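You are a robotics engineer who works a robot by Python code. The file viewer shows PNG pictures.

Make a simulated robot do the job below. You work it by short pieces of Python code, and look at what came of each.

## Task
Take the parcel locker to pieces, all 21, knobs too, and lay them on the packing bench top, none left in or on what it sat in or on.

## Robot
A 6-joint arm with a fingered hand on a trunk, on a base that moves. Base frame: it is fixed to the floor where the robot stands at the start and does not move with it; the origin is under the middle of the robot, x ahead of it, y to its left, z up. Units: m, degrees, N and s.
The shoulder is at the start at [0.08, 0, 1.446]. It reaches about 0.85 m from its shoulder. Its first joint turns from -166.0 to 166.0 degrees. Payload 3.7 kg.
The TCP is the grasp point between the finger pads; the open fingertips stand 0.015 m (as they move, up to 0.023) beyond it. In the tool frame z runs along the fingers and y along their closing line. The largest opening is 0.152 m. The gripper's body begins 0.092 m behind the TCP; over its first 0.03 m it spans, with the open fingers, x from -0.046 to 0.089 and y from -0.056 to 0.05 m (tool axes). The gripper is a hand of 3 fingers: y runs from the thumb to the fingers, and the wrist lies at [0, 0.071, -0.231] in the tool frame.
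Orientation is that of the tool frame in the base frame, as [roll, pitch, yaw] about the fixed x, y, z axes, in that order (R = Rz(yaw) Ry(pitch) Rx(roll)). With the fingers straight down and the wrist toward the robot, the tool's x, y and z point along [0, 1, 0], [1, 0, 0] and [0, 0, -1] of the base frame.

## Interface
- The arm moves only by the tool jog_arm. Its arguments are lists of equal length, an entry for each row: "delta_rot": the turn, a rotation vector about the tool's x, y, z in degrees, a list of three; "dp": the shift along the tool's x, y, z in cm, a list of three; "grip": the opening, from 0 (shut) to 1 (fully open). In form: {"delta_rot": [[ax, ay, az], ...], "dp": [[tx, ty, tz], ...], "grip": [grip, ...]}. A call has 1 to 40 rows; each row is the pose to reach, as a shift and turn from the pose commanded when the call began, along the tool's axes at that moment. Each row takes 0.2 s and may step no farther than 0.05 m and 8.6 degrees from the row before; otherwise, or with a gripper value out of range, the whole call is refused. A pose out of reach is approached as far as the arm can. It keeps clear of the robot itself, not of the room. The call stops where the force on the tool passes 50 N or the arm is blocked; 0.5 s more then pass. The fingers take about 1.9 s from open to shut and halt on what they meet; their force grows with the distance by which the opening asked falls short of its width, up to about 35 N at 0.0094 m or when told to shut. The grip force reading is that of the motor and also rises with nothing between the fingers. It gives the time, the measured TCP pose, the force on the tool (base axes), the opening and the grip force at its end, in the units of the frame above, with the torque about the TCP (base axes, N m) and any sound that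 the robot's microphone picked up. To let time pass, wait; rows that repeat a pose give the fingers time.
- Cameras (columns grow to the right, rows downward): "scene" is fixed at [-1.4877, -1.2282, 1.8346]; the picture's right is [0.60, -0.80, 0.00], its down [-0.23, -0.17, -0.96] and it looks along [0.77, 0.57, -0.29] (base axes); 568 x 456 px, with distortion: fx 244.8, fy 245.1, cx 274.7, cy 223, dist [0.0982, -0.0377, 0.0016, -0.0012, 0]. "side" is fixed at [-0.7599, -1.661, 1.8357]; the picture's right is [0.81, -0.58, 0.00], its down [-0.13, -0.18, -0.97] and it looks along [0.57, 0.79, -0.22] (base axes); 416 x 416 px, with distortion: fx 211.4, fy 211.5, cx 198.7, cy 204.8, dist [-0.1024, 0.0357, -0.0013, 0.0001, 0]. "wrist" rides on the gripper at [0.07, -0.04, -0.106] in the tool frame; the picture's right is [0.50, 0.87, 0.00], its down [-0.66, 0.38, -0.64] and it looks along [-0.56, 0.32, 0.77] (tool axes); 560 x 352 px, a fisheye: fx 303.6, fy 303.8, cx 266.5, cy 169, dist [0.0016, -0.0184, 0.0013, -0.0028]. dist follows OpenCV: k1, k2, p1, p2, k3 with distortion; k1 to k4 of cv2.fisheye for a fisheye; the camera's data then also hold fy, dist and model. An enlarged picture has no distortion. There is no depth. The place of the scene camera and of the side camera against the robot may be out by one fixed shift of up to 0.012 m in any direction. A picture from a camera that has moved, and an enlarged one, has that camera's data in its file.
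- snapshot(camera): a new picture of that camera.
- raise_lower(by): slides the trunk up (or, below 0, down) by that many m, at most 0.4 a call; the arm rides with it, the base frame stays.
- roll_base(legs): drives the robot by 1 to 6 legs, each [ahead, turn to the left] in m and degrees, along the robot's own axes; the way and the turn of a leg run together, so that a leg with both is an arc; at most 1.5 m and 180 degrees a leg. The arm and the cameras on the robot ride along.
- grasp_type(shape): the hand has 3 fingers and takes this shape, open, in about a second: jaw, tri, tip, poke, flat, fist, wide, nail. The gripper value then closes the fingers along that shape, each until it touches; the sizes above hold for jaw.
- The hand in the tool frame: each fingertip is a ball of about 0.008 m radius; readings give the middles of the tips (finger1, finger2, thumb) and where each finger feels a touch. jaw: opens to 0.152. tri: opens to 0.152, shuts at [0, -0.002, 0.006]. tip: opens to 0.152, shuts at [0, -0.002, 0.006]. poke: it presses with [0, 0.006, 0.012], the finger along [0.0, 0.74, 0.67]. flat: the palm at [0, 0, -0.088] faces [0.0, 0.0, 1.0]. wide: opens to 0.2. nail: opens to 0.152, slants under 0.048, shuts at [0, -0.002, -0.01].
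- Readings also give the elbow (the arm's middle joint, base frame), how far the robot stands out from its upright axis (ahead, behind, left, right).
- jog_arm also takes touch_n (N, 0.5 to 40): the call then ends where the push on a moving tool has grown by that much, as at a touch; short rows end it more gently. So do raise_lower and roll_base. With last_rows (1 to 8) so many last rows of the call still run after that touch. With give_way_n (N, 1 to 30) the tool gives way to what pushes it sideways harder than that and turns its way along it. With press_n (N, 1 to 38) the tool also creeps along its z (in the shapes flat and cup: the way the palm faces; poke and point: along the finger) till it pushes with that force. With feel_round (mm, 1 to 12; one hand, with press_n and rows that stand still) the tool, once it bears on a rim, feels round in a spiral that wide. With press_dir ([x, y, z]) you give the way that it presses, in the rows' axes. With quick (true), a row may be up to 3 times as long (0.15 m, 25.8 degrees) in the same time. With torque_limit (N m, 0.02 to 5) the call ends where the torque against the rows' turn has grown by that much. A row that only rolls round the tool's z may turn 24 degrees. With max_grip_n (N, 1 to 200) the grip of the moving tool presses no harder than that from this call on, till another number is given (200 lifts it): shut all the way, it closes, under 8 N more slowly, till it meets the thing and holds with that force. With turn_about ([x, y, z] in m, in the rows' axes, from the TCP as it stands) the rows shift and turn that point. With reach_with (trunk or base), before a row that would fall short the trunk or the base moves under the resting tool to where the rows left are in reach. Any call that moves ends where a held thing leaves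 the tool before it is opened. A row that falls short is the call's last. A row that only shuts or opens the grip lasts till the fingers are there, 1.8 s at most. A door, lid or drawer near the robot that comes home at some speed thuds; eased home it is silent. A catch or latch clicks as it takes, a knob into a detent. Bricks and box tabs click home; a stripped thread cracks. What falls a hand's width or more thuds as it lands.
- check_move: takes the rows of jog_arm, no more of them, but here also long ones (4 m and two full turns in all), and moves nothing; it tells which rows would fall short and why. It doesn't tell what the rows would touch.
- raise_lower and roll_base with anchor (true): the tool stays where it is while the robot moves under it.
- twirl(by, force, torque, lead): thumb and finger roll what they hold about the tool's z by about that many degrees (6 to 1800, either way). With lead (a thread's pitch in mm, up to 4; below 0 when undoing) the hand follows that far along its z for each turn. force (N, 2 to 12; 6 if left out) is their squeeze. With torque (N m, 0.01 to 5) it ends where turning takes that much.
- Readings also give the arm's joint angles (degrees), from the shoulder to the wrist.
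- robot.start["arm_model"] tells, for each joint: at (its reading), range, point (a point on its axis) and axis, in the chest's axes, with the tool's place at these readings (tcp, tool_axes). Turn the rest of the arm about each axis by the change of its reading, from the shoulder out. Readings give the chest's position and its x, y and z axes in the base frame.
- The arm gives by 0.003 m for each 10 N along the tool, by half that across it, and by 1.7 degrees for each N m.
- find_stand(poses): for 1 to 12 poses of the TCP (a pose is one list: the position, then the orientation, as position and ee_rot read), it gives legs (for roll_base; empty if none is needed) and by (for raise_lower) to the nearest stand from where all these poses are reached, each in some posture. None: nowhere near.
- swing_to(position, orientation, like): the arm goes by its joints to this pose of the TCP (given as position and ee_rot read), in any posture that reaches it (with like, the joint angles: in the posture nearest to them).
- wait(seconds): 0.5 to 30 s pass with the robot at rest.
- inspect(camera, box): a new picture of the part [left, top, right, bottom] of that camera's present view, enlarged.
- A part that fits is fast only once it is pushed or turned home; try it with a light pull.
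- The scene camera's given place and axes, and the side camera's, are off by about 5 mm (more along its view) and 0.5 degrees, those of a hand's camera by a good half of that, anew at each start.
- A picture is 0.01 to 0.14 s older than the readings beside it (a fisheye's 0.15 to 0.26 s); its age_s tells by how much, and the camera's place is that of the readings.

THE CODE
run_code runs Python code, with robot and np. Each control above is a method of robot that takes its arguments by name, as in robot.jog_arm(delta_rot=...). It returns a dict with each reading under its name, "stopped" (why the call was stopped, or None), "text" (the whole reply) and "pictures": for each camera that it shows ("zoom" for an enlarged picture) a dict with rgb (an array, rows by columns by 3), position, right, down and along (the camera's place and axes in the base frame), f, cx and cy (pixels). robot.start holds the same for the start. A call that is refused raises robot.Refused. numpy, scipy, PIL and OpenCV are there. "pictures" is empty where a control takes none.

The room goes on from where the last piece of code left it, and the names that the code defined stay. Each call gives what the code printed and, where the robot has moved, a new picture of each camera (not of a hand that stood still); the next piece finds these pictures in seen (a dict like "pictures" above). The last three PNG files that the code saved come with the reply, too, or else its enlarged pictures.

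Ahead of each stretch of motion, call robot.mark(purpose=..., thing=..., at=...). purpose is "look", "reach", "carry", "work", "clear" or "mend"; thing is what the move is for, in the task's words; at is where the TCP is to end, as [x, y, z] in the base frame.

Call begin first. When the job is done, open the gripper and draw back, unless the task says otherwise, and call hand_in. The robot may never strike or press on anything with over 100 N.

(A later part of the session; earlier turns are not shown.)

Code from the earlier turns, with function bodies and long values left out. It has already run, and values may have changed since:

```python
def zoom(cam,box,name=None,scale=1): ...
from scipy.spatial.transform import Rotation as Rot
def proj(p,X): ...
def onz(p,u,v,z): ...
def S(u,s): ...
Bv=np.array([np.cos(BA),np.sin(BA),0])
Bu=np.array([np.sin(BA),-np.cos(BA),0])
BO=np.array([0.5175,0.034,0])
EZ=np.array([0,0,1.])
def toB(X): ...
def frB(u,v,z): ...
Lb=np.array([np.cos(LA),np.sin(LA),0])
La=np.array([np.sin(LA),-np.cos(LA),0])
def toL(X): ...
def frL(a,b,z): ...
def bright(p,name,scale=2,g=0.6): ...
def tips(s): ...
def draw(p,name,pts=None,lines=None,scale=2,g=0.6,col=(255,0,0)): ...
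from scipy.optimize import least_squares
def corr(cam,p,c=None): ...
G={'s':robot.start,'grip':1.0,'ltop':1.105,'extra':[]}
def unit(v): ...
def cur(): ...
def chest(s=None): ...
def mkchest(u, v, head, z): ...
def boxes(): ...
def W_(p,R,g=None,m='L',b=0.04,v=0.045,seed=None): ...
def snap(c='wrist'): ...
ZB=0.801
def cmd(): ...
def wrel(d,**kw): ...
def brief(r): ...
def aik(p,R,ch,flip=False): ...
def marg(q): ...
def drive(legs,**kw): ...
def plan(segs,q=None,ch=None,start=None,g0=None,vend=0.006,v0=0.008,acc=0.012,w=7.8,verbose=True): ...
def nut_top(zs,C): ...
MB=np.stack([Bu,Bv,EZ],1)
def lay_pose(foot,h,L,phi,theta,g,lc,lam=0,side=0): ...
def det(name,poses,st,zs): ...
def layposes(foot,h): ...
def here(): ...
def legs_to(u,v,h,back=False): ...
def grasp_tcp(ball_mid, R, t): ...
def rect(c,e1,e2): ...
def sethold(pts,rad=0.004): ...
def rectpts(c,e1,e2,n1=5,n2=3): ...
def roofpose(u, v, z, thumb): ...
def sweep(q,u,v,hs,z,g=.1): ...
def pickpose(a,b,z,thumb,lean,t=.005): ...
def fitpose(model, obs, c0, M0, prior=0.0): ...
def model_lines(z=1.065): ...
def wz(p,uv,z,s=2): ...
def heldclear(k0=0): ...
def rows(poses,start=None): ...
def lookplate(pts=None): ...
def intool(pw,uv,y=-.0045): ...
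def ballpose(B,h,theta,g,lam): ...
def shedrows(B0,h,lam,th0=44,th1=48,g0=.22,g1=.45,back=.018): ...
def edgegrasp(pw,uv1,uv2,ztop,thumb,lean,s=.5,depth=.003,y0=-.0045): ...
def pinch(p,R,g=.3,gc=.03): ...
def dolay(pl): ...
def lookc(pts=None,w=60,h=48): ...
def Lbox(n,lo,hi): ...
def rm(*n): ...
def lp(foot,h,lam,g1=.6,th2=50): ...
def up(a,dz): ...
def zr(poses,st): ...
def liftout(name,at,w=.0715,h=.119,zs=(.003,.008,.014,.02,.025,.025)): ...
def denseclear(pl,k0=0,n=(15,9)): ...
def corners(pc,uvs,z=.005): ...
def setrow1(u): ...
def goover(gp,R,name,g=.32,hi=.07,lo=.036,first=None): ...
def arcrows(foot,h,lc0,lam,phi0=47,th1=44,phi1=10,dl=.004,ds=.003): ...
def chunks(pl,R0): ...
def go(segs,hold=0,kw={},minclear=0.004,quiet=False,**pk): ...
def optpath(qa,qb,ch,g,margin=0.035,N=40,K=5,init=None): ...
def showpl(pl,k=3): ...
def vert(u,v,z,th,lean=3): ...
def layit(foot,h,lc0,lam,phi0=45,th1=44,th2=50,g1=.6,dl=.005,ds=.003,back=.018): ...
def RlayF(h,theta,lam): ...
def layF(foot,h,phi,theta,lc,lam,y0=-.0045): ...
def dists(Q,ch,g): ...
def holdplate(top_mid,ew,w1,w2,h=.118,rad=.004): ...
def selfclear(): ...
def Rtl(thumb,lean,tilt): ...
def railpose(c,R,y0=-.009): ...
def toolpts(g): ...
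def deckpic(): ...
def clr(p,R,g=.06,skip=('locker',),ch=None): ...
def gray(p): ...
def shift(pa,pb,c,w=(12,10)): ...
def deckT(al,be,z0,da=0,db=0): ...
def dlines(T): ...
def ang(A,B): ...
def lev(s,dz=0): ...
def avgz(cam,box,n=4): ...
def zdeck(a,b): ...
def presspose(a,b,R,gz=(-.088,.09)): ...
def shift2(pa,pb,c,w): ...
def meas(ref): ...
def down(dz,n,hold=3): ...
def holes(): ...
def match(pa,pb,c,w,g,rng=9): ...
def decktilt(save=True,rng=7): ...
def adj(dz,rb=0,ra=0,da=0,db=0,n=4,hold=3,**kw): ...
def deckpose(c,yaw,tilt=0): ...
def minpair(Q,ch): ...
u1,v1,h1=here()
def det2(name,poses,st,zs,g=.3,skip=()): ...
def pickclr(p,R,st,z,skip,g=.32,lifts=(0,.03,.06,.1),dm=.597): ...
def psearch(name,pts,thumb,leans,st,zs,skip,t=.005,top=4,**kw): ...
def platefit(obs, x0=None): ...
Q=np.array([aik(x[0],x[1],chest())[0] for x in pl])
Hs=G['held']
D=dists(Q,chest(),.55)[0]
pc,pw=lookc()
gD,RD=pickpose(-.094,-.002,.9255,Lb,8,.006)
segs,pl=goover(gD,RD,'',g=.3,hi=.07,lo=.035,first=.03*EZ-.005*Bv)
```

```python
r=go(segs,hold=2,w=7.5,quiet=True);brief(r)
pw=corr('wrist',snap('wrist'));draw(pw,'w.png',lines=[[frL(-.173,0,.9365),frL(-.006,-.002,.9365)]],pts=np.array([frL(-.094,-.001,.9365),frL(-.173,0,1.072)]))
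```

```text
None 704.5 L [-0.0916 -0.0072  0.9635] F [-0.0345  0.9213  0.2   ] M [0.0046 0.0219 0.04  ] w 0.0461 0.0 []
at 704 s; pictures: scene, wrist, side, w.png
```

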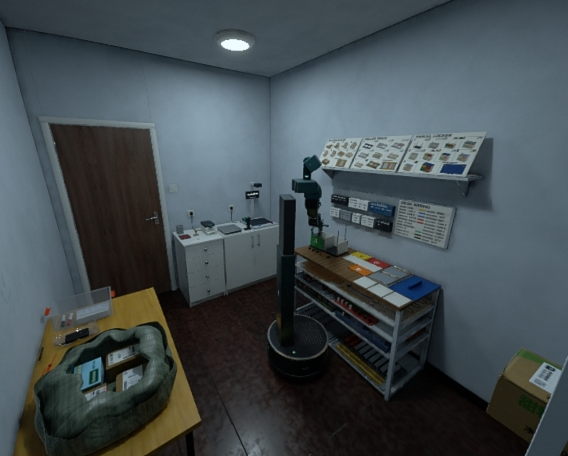

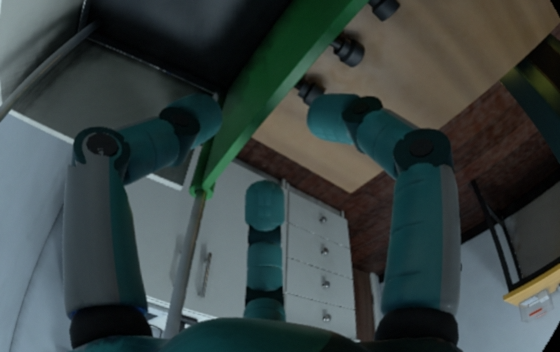

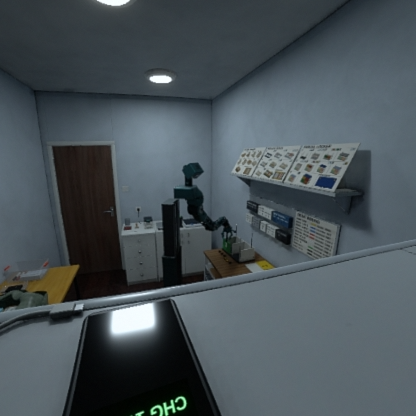

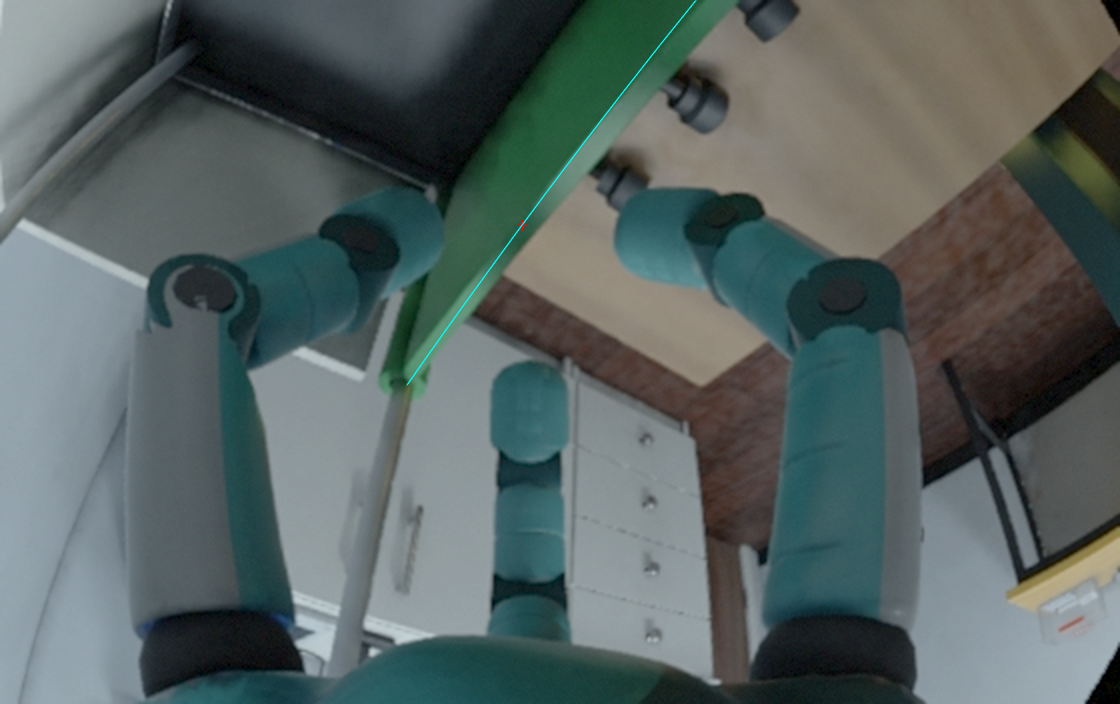

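```python
A=onz(pw,S(403,2),S(383,2),.9362);B=onz(pw,S(722,2),S(2,2),.9362)
gD,RD=edgegrasp(pw,(403,383),(722,2),.9362,Lb,8,s=.077/np.linalg.norm(B-A),depth=.007)
print(toL(gD));bn=[b[0] for b in boxes()]+['column'];print(clr(gD,RD,.3,skip=('door3',)))
r=pinch(gD,RD,gc=0.0)
pw=corr('wrist',snap('wrist'));bright(pw,'w.png')
```

```text
ends [-0.1734  0.0013  0.9362] [-0.021  -0.0066  0.9362] len 0.1526528211064092 yaw off -2.9480593454596336
[-0.096  -0.0072  0.9292]
(['knuckle/rodFL 0.028', 'knuckle/sideL 0.045', 'knuckle/sideM 0.057'], array([ -69.,   46.,   39.,  -26.,  -52., -125.]))
None 706.3 L [-0.0972 -0.0062  0.928 ] F [ 0.0299 -0.509  -0.1   ] M [-0.0005  0.0412  0.03  ] w 0.0461 0.0 []
None 709.4 L [-0.0976 -0.0055  0.9296] F [-0.8661 -0.6402  0.    ] M [-0.0269  0.024   0.04  ] w 0.0084 35.0 []
[[0.0065, 0.0033, 0.0031], [-0.0049, 0.0033, 0.0053], [-0.0003, -0.0129, 0.0063]] [[0.0024, 0.0007, 0.0052], [-0.0037, -0.0003, 0.0064], [0.0004, -0.0072, 0.0064]]
at 709 s; pictures: scene, wrist, side, w.png
```

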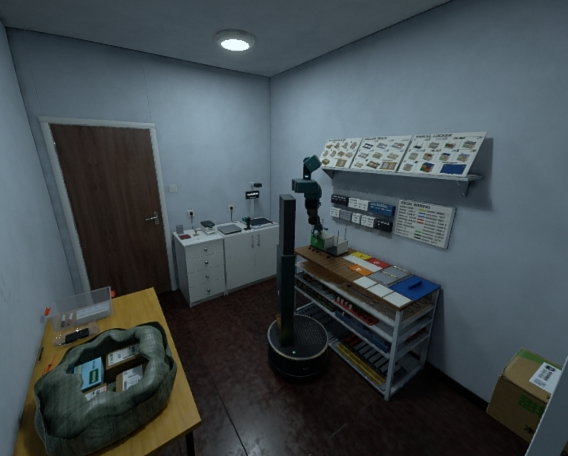

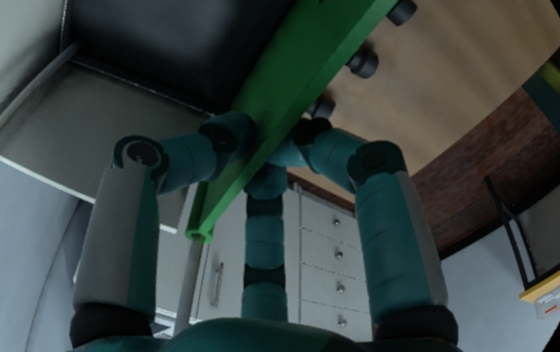

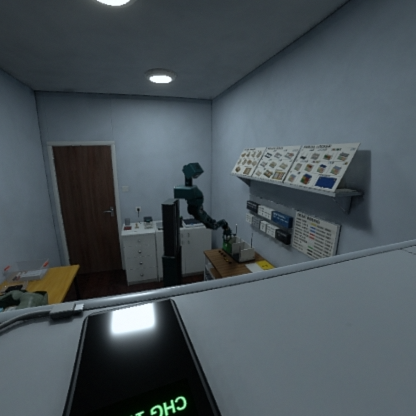

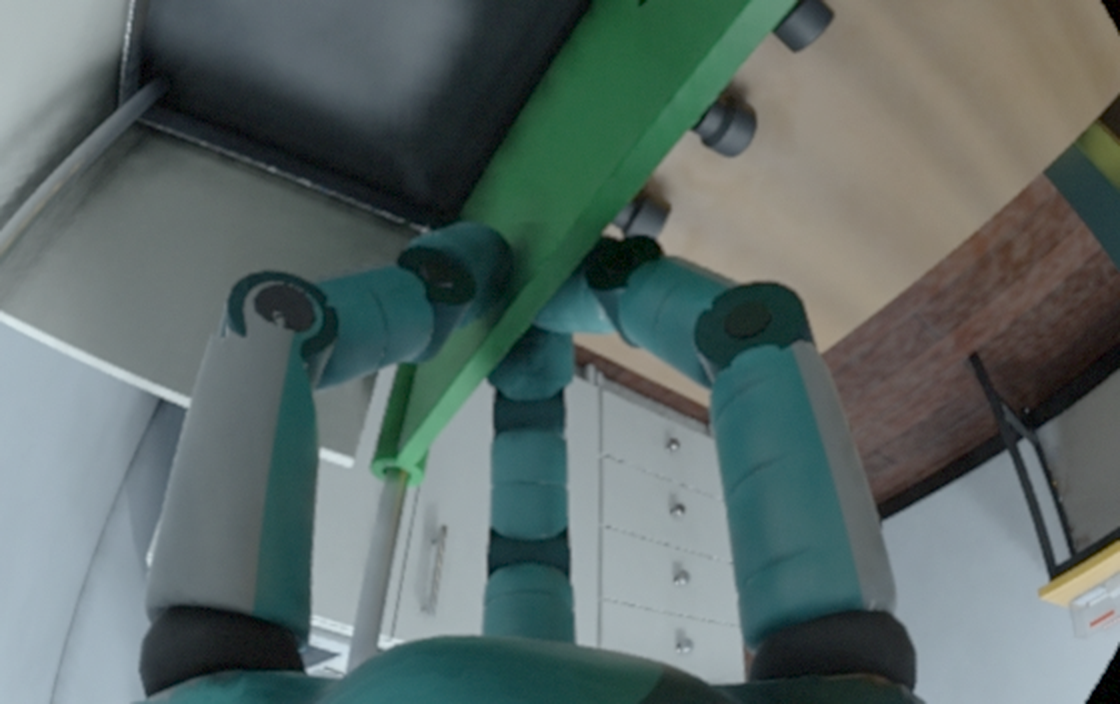

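```python
foot=frB(.497,.274,ZB);lam=8;lc0=.107
pT,RT=lay_pose(foot,Bv,.116,46,46,.079,lc0,lam)
robot.mark(purpose='carry',thing='door 3 (green) of the parcel locker',at=[float(x) for x in pT])
A,B,m=G['edge'];holdplate(m,unit(B-A),.085,.091,.116,.004);rm('door3')
zs=[0.002,.008,.02]+list(np.arange(.04,.25,.022))+[.258,.266]
P_,R_=cmd();print([aik(P_+z*EZ,R_,chest())[0].round(0) for z in (.13,.266)])
r=wrel([z*EZ for z in zs],quiet=True,touch_n=6);brief(r);print(r['fingertips'],r.get('touch'))
pw=corr('wrist',snap('wrist'));bright(pw,'w.png')
ps=corr('side',zoom('side',[208,196,260,248]));P_,R_=cur();draw(ps,'a.png',pts=P_+G['held'][0]@R_.T)
```

```text
[array([ -69.,   47.,   66.,  -21.,  -78., -137.]), array([ -69.,   58.,   73.,  -21.,  -95., -144.])]
None 720.8 L [-0.0971 -0.0051  1.1945] F [-0.387  -0.1013 -1.3   ] M [-0.0071 -0.0122  0.01  ] w 0.0102 34.9 []
[[0.0054, 0.003, 0.0021], [-0.0049, 0.0033, 0.0053], [-0.0003, -0.0132, 0.0055]] [[0.0032, 0.0002, 0.0052], [-0.0026, -0.0004, 0.0037], [0.0003, -0.0079, 0.0053]]
at 721 s; pictures: scene, wrist, side, w.png, a.png
```

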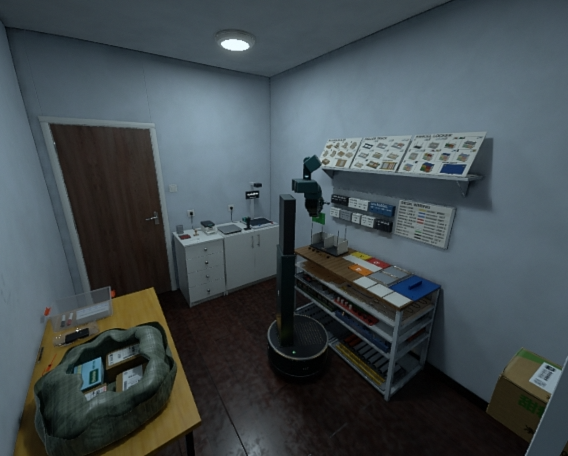

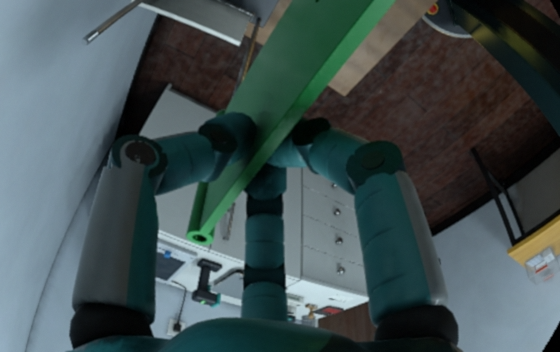

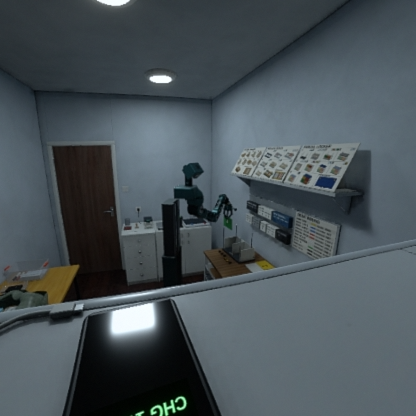

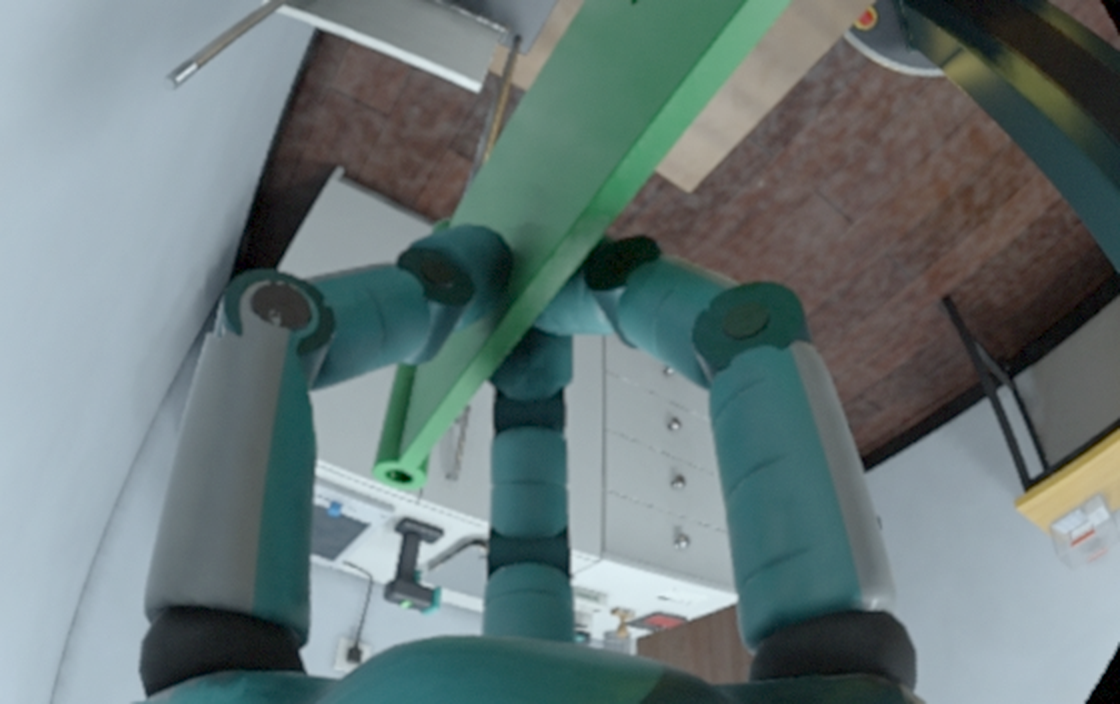

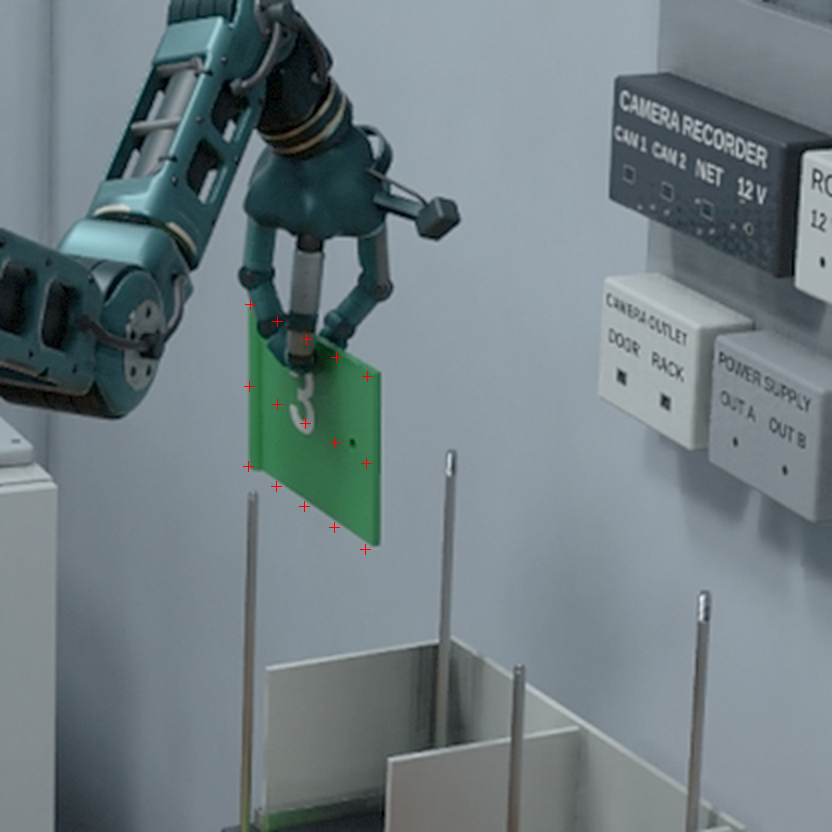

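```python
def plateupdate(obs,rad=.004):
    g=G['plate'];P_,R_=cur();c=np.array([0,-.0045,.005]);n=np.cross(g['ew'],g['dn'])
    def geo(x):
        Rr=Rot.from_rotvec(x[2]*g['ew']+x[3]*n+x[4]*g['dn']).as_matrix()
        return c+Rr@(g['top']+x[1]*g['ew']+x[0]*g['dn']+x[5]*n-c),Rr@g['ew'],Rr@g['dn']
    def res(x):
        t,e,d=geo(x);o=[]
        for p,uv,az in obs:
            f=lambda a:P_+R_@(t+a*e+az[1]*d)
            if az[0] is None:
                L_=proj(p,np.array([f(a) for a in np.linspace(-g['w1'],g['w2'],400)]));o.append(np.linalg.norm(L_-[S(uv[0],2),S(uv[1],2)],axis=1).min())
            else: o+=list(proj(p,np.array([f(az[0])]))[0]-[S(uv[0],2),S(uv[1],2)])
        return np.r_[o,x[1]*400,x[3]*10,x[5]*1500,x[0]*300]
    s=least_squares(res,np.zeros(6)+1e-4,x_scale=[.001,.001,.01,.01,.01,.001],diff_step=None);x=s.x
    print('slid %.1f along %.1f mm, droop %.1f spin %.1f yaw %.1f deg, y %.1f'%(x[0]*1e3,x[1]*1e3,*np.degrees(x[2:5]),x[5]*1e3),s.fun.round(1))
    g['top'],g['ew'],g['dn']=geo(x)
    P=np.array([g['top']+a*g['ew']+z*g['dn'] for a in np.linspace(-g['w1'],g['w2'],5 if g['w1']<.1 else 11) for z in np.linspace(0,g['h'],3)]);G['held']=(P,np.full(len(P),rad))
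    print('top',g['top'].round(4),'ew',g['ew'].round(3),'dn',g['dn'].round(3))
def pcorn(p,R):
    g=G['plate'];return [toB(p+R@(g['top']+a*g['ew']+z*g['dn'])).round(4) for a in (-g['w1'],g['w2']) for z in (0,g['h'])]
plateupdate([(pw,(400,473),(-.077,0)),(pw,(768,2),(None,0)),(pw,(600,225),(None,0)),(ps,(379,372),(.091,0)),(ps,(377,545),(.091,.116)),(ps,(256,468),(-.077,.116))])
print(pcorn(pT,RT))
```

```text
slid -2.2 along 0.5 mm, droop 1.2 spin 0.0 yaw -1.9 deg, y 2.1 [ 2.7  0.1  1.   1.8 -2.1 -0.1 -0.9 -0.3 -0.1 -0.9  0.2  0.   3.2 -0.7]
top [ 0.0002 -0.0047 -0.009 ] ew [ 0.99  -0.03  -0.139] dn [ 0.138 -0.028  0.99 ]
[array([0.5797, 0.1921, 0.8913]), array([0.5798, 0.2703, 0.8056]), array([0.4038, 0.1884, 0.8876]), array([0.4039, 0.2666, 0.8019])]
at 721 s; pictures: none, as the robot has not moved
```

```python
foot=frB(.5,.274,ZB);pT,RT=lay_pose(foot,Bv,.116,46,46,.079,lc0,lam)
G['upright']=.3;p,R=cmd()
sg=W_(pT+.022*EZ-.003*Bv,RT,m='O',v=.036);sg['mg']=.04
segs=[W_(p+.022*La+.008*EZ,R,b=.015),sg]
pl=plan(segs,start=cmd(),w=7.5);showpl(pl,3);dc=denseclear(pl,3);print(dc)
```

```text
{'n': 35, 'err': 0.0, 'margin': array([ 96.,  66.,  30., 124.,   5.,  27.]), 'clear': (0.087, 'upper/column', 27), 'free': (0.007, 'held/row2R', 34), 'minq5': 97, 'qend': array([ -34.,    5.,  100.,   -7., -102.,   13.])}
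0 [0.13  0.219 1.2  ] z [-0.14 -0.01 -0.99] thumb [-0.04  1.   -0.  ] [ -68.   58.   76.  -20.  -97. -145.] tilt 2
3 [0.211 0.207 1.16 ] z [-0.14 -0.   -0.99] thumb [ 0.22  0.98 -0.03] [ -63.   47.   92.  -25. -106. -141.] tilt 0
6 [0.294 0.183 1.095] z [-0.13  0.04 -0.99] thumb [ 0.48  0.88 -0.03] [ -59.   32.  106.  -32. -109. -133.] tilt 0
9 [0.375 0.145 1.036] z [-0.12  0.06 -0.99] thumb [ 0.69  0.72 -0.04] [ -53.   18.  116.  -36. -110. -125.] tilt 1
12 [0.439 0.13  1.   ] z [-0.09  0.11 -0.99] thumb [ 0.88  0.48 -0.03] [ -47.   11.  117.  -40. -110. -114.] tilt 0
15 [0.464 0.139 0.987] z [-0.12  0.23 -0.97] thumb [ 0.98  0.21 -0.06] [ -43.    8.  117.  -40. -110.  -98.] tilt 7
18 [0.479 0.151 0.98 ] z [-0.12  0.38 -0.92] thumb [ 0.99 -0.04 -0.15] [ -40.    6.  117.  -39. -110.  -81.] tilt 16
21 [0.492 0.165 0.976] z [-0.1   0.52 -0.85] thumb [ 0.92 -0.28 -0.27] [ -38.    4.  116.  -36. -110.  -63.] tilt 24
24 [0.505 0.177 0.972] z [-0.04  0.63 -0.78] thumb [ 0.78 -0.47 -0.42] [ -36.    3.  115.  -32. -110.  -44.] tilt 32
27 [0.513 0.187 0.961] z [ 0.03  0.7  -0.72] thumb [ 0.57 -0.6  -0.56] [ -35.    3.  112.  -26. -109.  -25.] tilt 38
30 [0.511 0.194 0.94 ] z [ 0.1   0.72 -0.69] thumb [ 0.3  -0.68 -0.67] [ -34.    3.  107.  -17. -106.   -5.] tilt 42
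33 [0.501 0.197 0.912] z [ 0.13  0.69 -0.71] thumb [ 0.04 -0.72 -0.7 ] [ -34.    4.  101.   -8. -103.   11.] tilt 43
[('bench', 0.023), ('locker', 0.016), ('rodFR', 0.022), ('row34', 0.026), ('sideR', 0.03), ('row2R', 0.012)]
at 721 s; pictures: none, as the robot has not moved
```

```python
r=go(segs,quiet=True,w=7.5,hold=1);brief(r);print(r['fingertips'],r.get('touch'))
P_,R_=cur();H_=P_+G['held'][0]@R_.T;pc,pw=lookc(H_);print(toB(P_),toB(pT),pcorn(P_,R_))
```

```text
None 729.2 L [ 0.2817 -0.0611  0.908 ] F [-0.3409  0.1175 -1.    ] M [-0.029  -0.0076  0.    ] w 0.0095 35.1 []
[[0.0054, 0.003, 0.0021], [-0.0049, 0.0033, 0.0053], [-0.0003, -0.0132, 0.0055]] [[0.0027, -0.0003, 0.005], [-0.0031, -0.0009, 0.0041], [-0.0008, -0.0079, 0.0055]]
[0.4976 0.1974 0.908 ] [0.4992 0.1999 0.8864] [array([0.5812, 0.1902, 0.9128]), array([0.5808, 0.2684, 0.8272]), array([0.4053, 0.1854, 0.9093]), array([0.4049, 0.2637, 0.8236])]
at 729 s; pictures: scene, wrist, side, b.png, w.png
```

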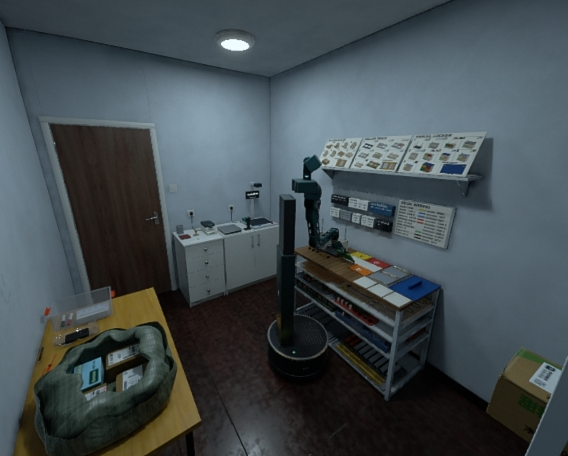

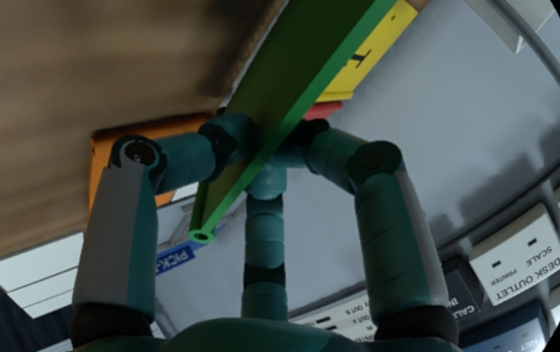

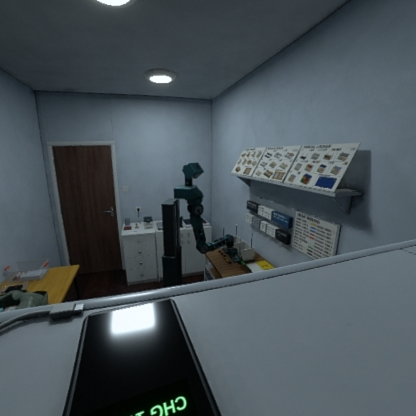

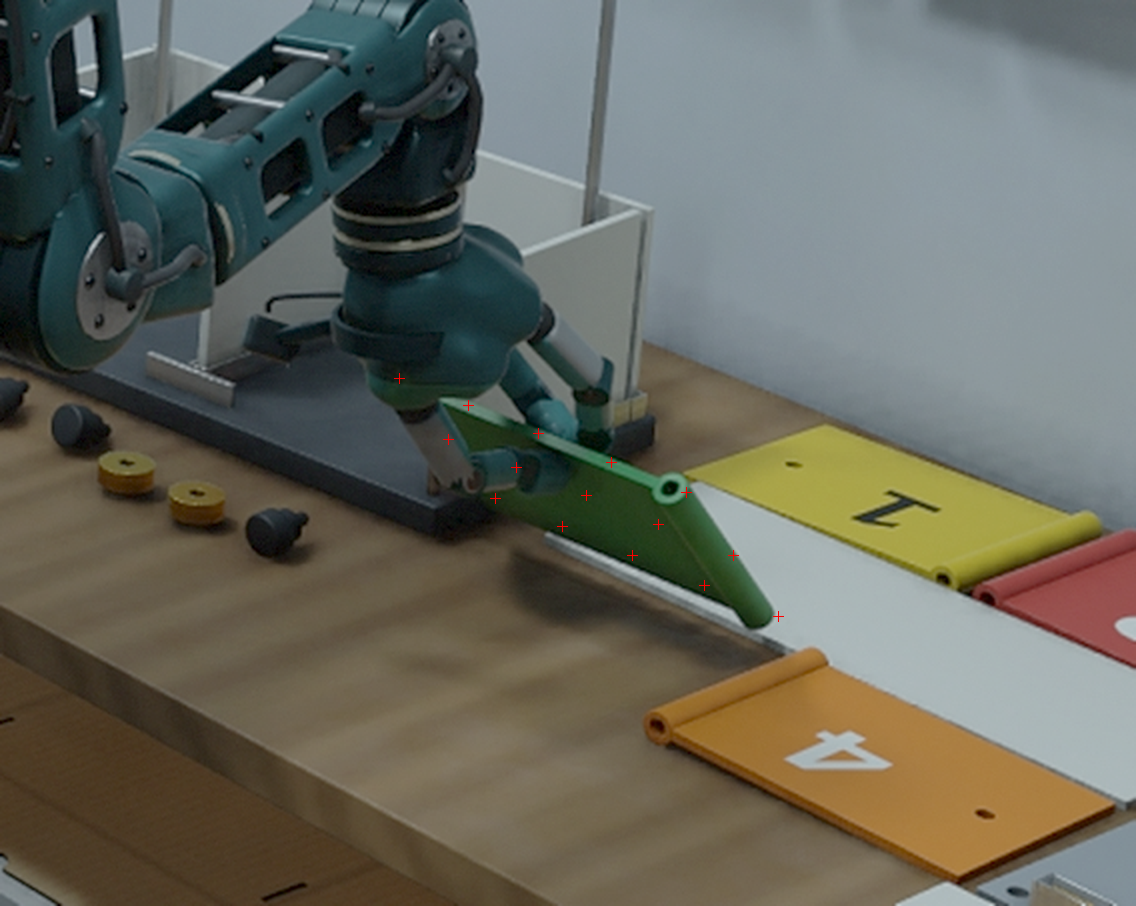

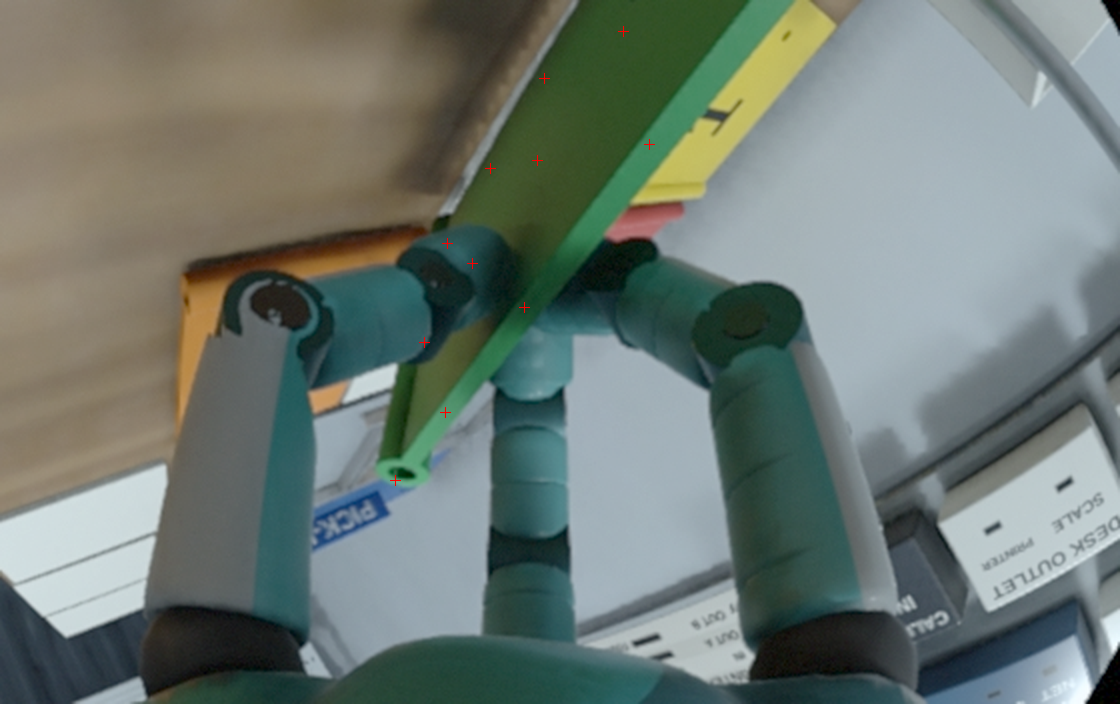

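```python
pl=layit(frB(.502,.278,ZB),Bv,.1065,8,phi0=46,th1=43,th2=47,g1=.55,dl=.005,ds=.003,back=.02)
Q=np.array([aik(x[0],x[1],chest())[0] for x in pl]);Hs=G['held'];G['held']=None;D=dists(Q,chest(),.55)[0];G['held']=Hs
print([(b[0],round(float(D[:,:,k].min()),3)) for k,b in enumerate(boxes()) if D[:,:,k].min()<.04],np.array([marg(q).min() for q in Q]).min())
r=dolay(pl);pc,pw=lookc()
```

```text
[('bench', -0.015)] 15.375607251330365
None 733.3 L [ 0.2818 -0.0797  0.8527] F [-0.387  -0.1013 -0.4   ] M [ 0.0025 -0.0097 -0.02  ] w 0.0887 0.1 []
None [0.5002 0.1415 0.8102]
at 733 s; pictures: scene, wrist, side, b.png, w.png
```

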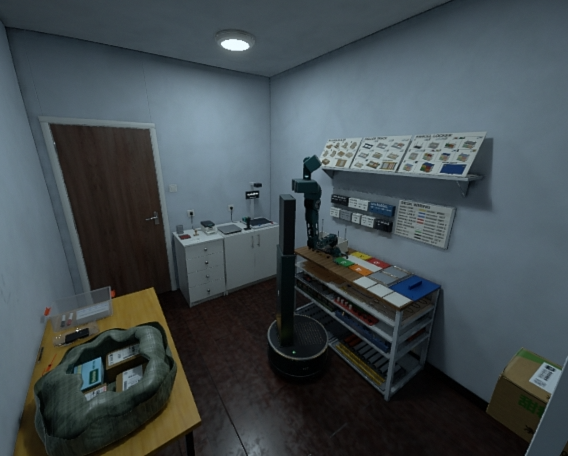

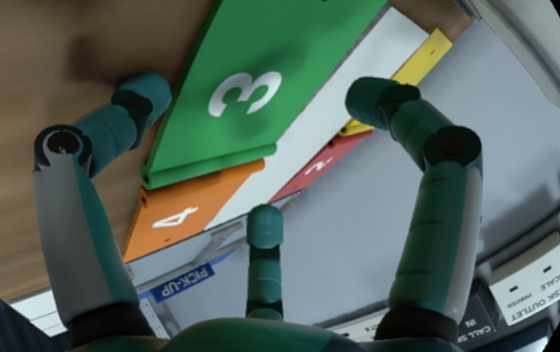

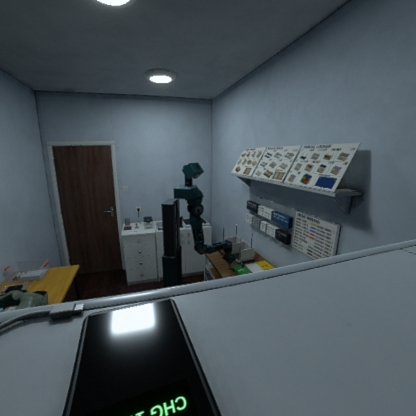

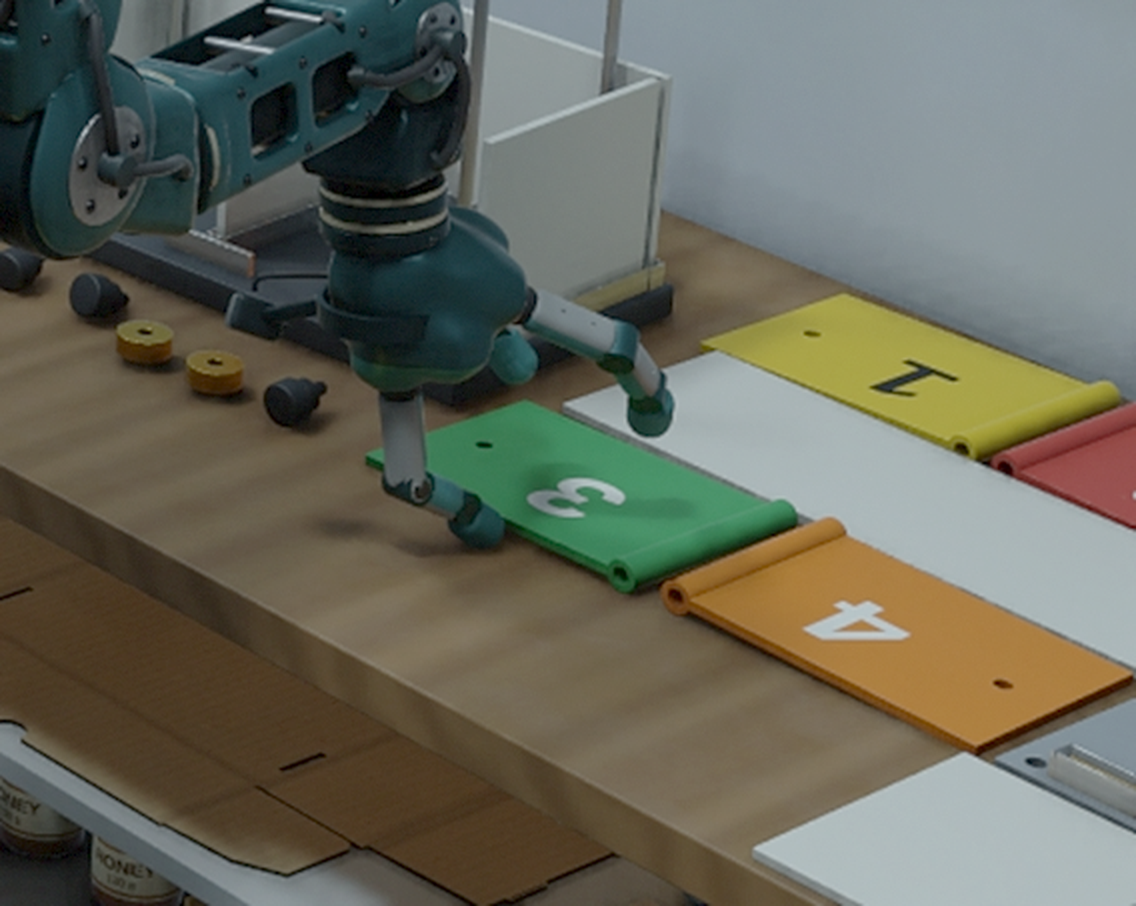

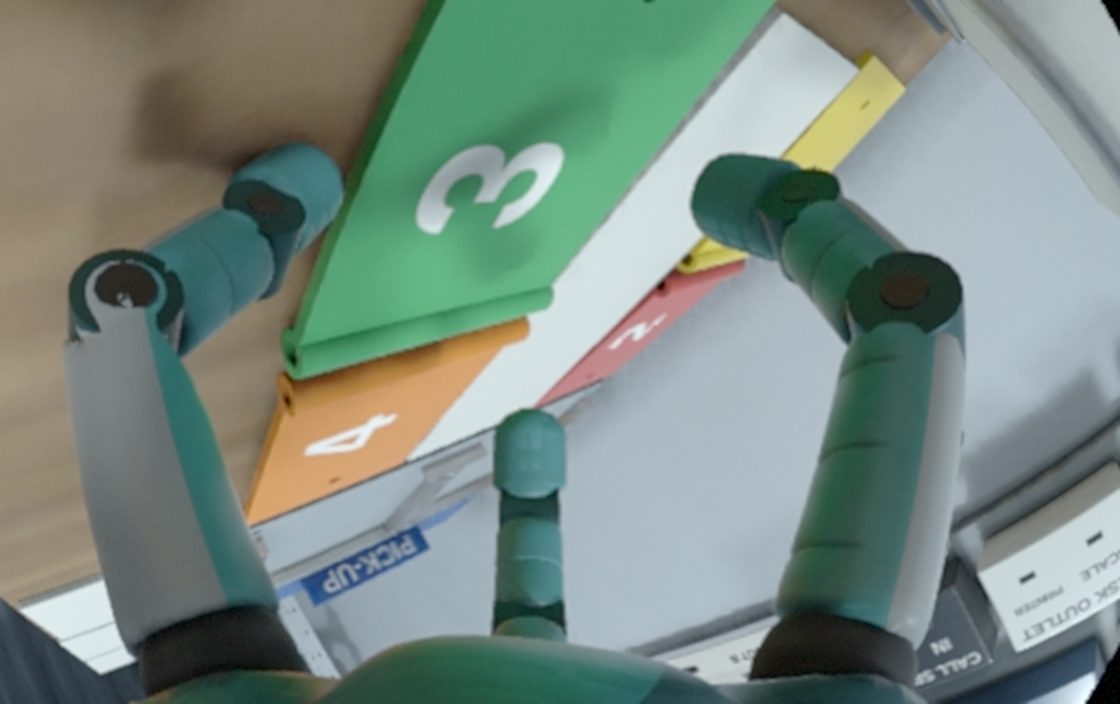

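```python
corners(pc,[(367,456),(526,401)],.006);corners(pc,[(622,575),(786,511)],.008)
rm('row2R');G['extra']+=[('row2',BO,MB,[.40,.154,ZB],[.77,.277,ZB+.008]),('barrels2',BO,MB,[.562,.154,ZB],[.612,.277,ZB+.017])]
for st2 in [(.36,v1,0),(.38,v1,10),(.39,v1,0),(.36,v1,-15)]:
    o={'sM':up(pickpose(-.003,.085,.929,-La,-5),.03),'sR':up(pickpose(.165,.073,.929,La,-2),.03),'sL':up(pickpose(-.171,.073,.929,-La,-3),.03),'l1':lp(frB(.765,.079,ZB),Bu,-5),'l2':lp(frB(.641,.079,ZB),Bu,-2),'l3':lp(frB(.517,.079,ZB),Bu,-3),
       'b pick':up(pickpose(-.003,.165,.929,Lb,20),.03),'b lay':lp(frB(.2,.128,ZB),Bv,20),'b lay-20':lp(frB(.2,.128,ZB),Bv,-20),'b layF':[layF(frB(.2,.128,ZB),Bv,45,45,.11,20),layF(frB(.2,.128,ZB),Bv,12,50,.115,20)]}
    print(st2[::2],' | '.join('%s %s'%(k,zr(v,st2)) for k,v in o.items()))
```

```text
[0.4131 0.1507] [0.4126 0.266 ] 
[0.5744 0.1531] [0.5727 0.2719] 
(0.36, 0) sM 1.22-1.42 | sR 1.28-1.38 | sL 1.02-1.34 | l1 1.36-1.48 | l2 1.40-1.48 | l3 1.40-1.48 | b pick 1.00-1.24 | b lay 1.44-1.48 | b lay-20    none   | b layF    none  
(0.38, 10) sM 1.22-1.42 | sR 1.28-1.38 | sL 1.04-1.32 | l1 1.36-1.48 | l2 1.40-1.48 | l3 1.40-1.48 | b pick 1.00-1.24 | b lay 1.44-1.48 | b lay-20    none   | b layF    none  
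(0.39, 0) sM 1.20-1.40 | sR 1.30-1.36 | sL 1.08-1.28 | l1 1.38-1.48 | l2 1.40-1.48 | l3 1.40-1.48 | b pick 1.00-1.30 | b lay 1.44-1.48 | b lay-20 1.36-1.48 | b layF 1.42-1.48
(0.36, -15) sM 1.20-1.40 | sR 1.28-1.36 | sL 1.08-1.28 | l1 1.38-1.48 | l2 1.40-1.48 | l3 1.40-1.48 | b pick 1.02-1.28 | b lay 1.44-1.48 | b lay-20 1.36-1.48 | b layF 1.22-1.48
at 733 s; pictures: none, as the robot has not moved
```

```python
u1,v1,h1=here()
def simlegs(legs,n=8):
    u,v,h=here();o=[(u,v,h)]
    for d,t in legs:
        for k in range(n):
            hm=np.radians(h+t/n/2);u-=d/n*np.sin(hm);v+=d/n*np.cos(hm);h+=t/n;o.append((u,v,h))
    return o
legs=[[-.125,0],[0,45],[.12,0]];tr=simlegs(legs);st2=tr[-1];print(st2)
o={'sM':up(pickpose(-.003,.085,.929,-La,-5),.03),'sR':up(pickpose(.165,.073,.929,La,-2),.03),'sL':up(pickpose(-.171,.073,.929,-La,-3),.03),'l1':lp(frB(.765,.076,ZB),Bu,-5),'l2':lp(frB(.641,.076,ZB),Bu,-2),'l3':lp(frB(.517,.076,ZB),Bu,-3),
       'b pick':up(pickpose(-.003,.165,.929,Lb,20),.03),'b lay':lp(frB(.2,.128,ZB),Bv,20)}
print(' | '.join('%s %s'%(k,zr(v,st2)) for k,v in o.items()))
zc_=chest()[0][2];gM,RM=pickpose(-.003,.085,.929,-La,-7)
c2=mkchest(*st2,zc_);c1=mkchest(u1,v1,h1,zc_)
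pHv=gM+.19*EZ-.03*Lb
q_,d_=aik(pHv,RM,c2);print(q_.round(0),d_,aik(gM,RM,c2))
pA=c1[0]+c1[1]@c2[1].T@(pHv-c2[0]);RA_=c1[1]@c2[1].T@RM;print(toB(pA))
D=np.array([dists(q_[None],mkchest(*s,zc_),.3)[0][0].min(0) for s in tr]).min(0);print([(b[0],round(float(x),3)) for b,x in zip(boxes(),D) if x<.08])
p,R=cmd();segs=[W_(p+.03*EZ-.005*Bv,R,b=.025),W_(pA,RA_,g=.3,m='O')]
pl=plan(segs,start=cmd(),w=7.5);showpl(pl)
```

```text
(np.float64(0.39197582965072614), np.float64(-0.3043864298958556), np.float64(20.226513416864243))
sM 1.22-1.40 | sR 1.28-1.36 | sL 1.06-1.30 | l1 1.36-1.48 | l2 1.40-1.48 | l3 1.40-1.48 | b pick 1.02-1.24 | b lay 1.44-1.48
[  11.   47.   81.   43. -111.  114.] 0.5072064188564304 (array([ 10.8396,  47.1011,  38.4966,  40.3166, -78.4972,  85.9299]), np.float64(0.59289272074911))
[0.7737 0.2456 1.125 ]
[('rodFR', 0.045)]
{'n': 21, 'err': 0.0, 'margin': array([130.,  67.,  47., 121.,   4.,  58.]), 'clear': (0.077, 'cam/rodFR', 7), 'free': (0.031, 'tip/row2', 1), 'minq5': 95, 'qend': array([  11.,   47.,   81.,   43., -111.,  114.])}
0 [0.501 0.174 0.865] z [ 0.14  0.68 -0.72] thumb [ 0.   -0.73 -0.68] [-34.   1.  96.  -7. -95.  14.] 
3 [0.531 0.189 0.905] z [ 0.24  0.62 -0.75] thumb [-0.25 -0.7  -0.67] [ -29.    5.  100.   -2. -104.   24.] 
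6 [0.573 0.211 0.935] z [ 0.34  0.51 -0.79] thumb [-0.56 -0.56 -0.61] [ -22.   12.   99.    6. -109.   41.] 
9 [0.616 0.231 0.965] z [ 0.39  0.4  -0.83] thumb [-0.8  -0.3  -0.52] [ -16.   19.   96.   14. -110.   57.] 
12 [0.661 0.246 1.002] z [ 0.37  0.29 -0.89] thumb [-0.93  0.01 -0.38] [  -8.   26.   93.   23. -110.   75.] 
15 [0.708 0.255 1.045] z [ 0.28  0.19 -0.94] thumb [-0.92  0.33 -0.21] [  -0.   34.   89.   31. -109.   92.] 
18 [0.755 0.252 1.1  ] z [ 0.13  0.12 -0.98] thumb [-0.81  0.58 -0.04] [   8.   43.   83.   40. -109.  109.]
at 733 s; pictures: none, as the robot has not moved
```

```python
robot.mark(purpose='reach',thing='lower middle panel (divider) of the parcel locker',at=[float(x) for x in gM])
r=go(segs,quiet=True,w=7.5);brief(r)
assert r['stopped'] is None
r=drive(legs);brief(r);print(here())
pw=corr('wrist',snap('wrist'))
def lowlines(names=('sideL','sideM','sideR','back')):
    L={'sideL':[frL(-.171,.0135,.9385),frL(-.171,.157,.9385)],'sideM':[frL(-.003,.0135,.9385),frL(-.003,.157,.9385)],'sideR':[frL(.165,.0135,.9385),frL(.165,.157,.9385)],'back':[frL(-.1745,.165,.9385),frL(.1685,.165,.9385)]}
    return [L[n] for n in names]
RODT=np.array([frL(.167,0,1.072),frL(-.173,0,1.072),frL(-.150,.146,1.089),frL(.144,.146,1.089)])
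draw(pw,'w.png',lines=lowlines(),pts=RODT)
ps=corr('side',zoom('side',[214,205,264,255]));draw(ps,'a.png',pts=np.vstack([tips(r),RODT]))
```

```text
None 738.1 L [ 0.5618 -0.0416  1.1244] F [-0.0967 -0.0253  0.    ] M [ 0.029   0.0076 -0.01  ] w 0.0455 0.0 []
{'stopped': None, 'time': 742.9, 'position': [0.7416, -0.2397, 1.1243], 'force': [-0.1, 0.3, -0.3], 'moment': [-0.01, -0.03, 0.02], 'width': 0.0455, 'finger_force': 0.1, 'joint angles': [11.0, 46.8, 0.0, 81.5, 42.9, -111.1, 113.9]} L [0.006  0.0519 1.1243] B [0.213  0.2856 1.1243] chest z 1.4264
   stops so far : 1
base [ 0.3908 -0.3086] 20.04845196246674
None 742.9 L [0.006  0.0519 1.1243] F [-0.2649 -0.1727 -0.3   ] M [ 0.0316 -0.0021  0.02  ] w 0.0455 0.1 []
(np.float64(0.3927079483548527), np.float64(-0.30568871782465884), np.float64(20.034928472743815))
at 743 s; pictures: scene, wrist, side, w.png, a.png
```

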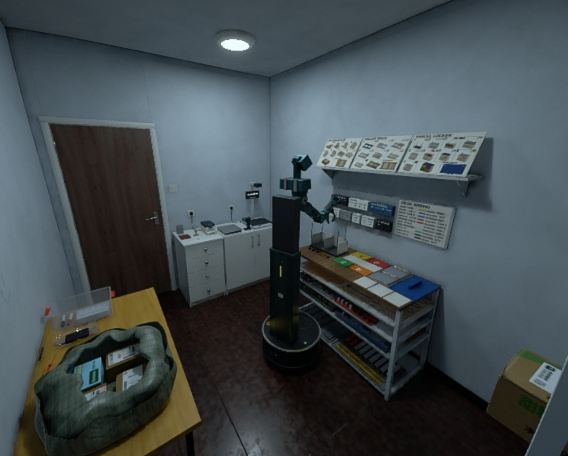

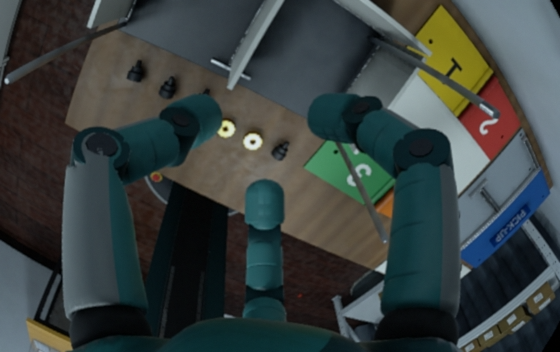

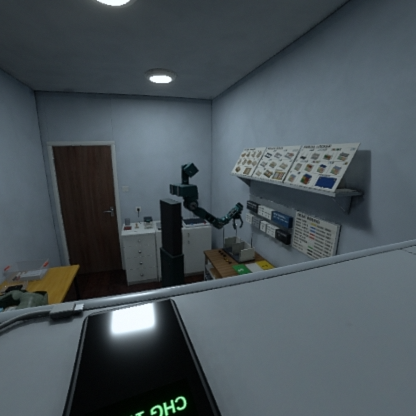

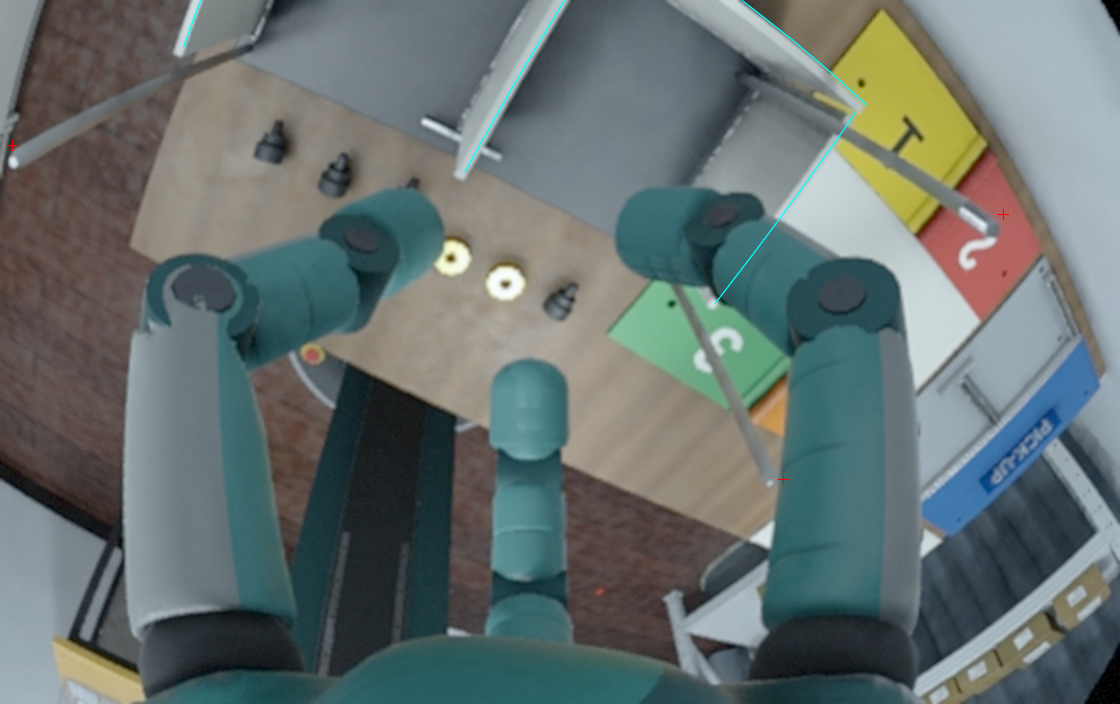

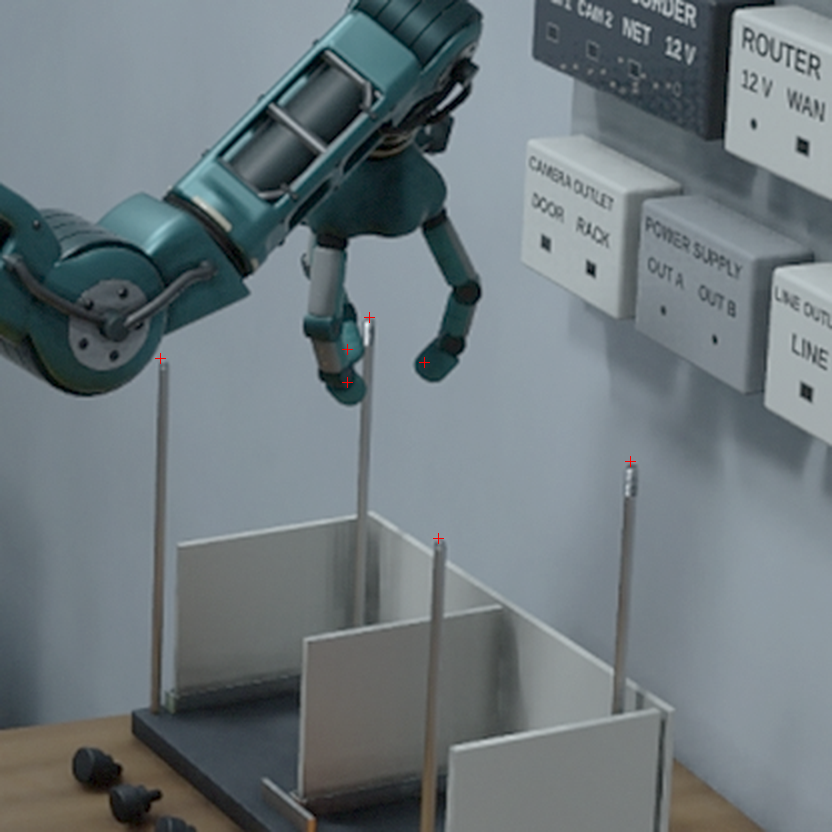

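```python
for n_,uv,z,ref in [('FL',(14,162),1.070,(-.173,0)),('FR',(770,484),1.070,(.167,0)),('BR',(993,230),1.087,(.144,.146)),('M',(461,178),.9385,(-.003,.0135)),('L',(178,54),.9385,(-.171,.0135)),('Rr',(850,116),.9385,(.165,.157))]:
    print(n_,(toL(onz(pw,S(uv[0],2),S(uv[1],2),z))[:2]-ref).round(4))
gM,RM=pickpose(-.006,.083,.929,-La,-7)
r=go([W_(gM+.07*EZ,RM,g=.3,b=.03),W_(gM+.035*EZ,RM,v=.025)],hold=2,w=7.5,quiet=True);brief(r)
pw=corr('wrist',snap('wrist'));draw(pw,'w.png',lines=lowlines(),pts=RODT)
```

```text
FL [ 0.0005 -0.0075]
FR [-0.0016 -0.0067]
BR [ 0.0027 -0.0068]
M [ 0.0001 -0.0041]
L [-0.0015 -0.0048]
Rr [-0.0014 -0.0041]
None 744.7 L [-0.0023  0.084   0.9712] F [ 0.1312 -0.896   0.3   ] M [ 0.0025 -0.0097  0.01  ] w 0.0455 0.0 []
at 745 s; pictures: scene, wrist, side, w.png
```

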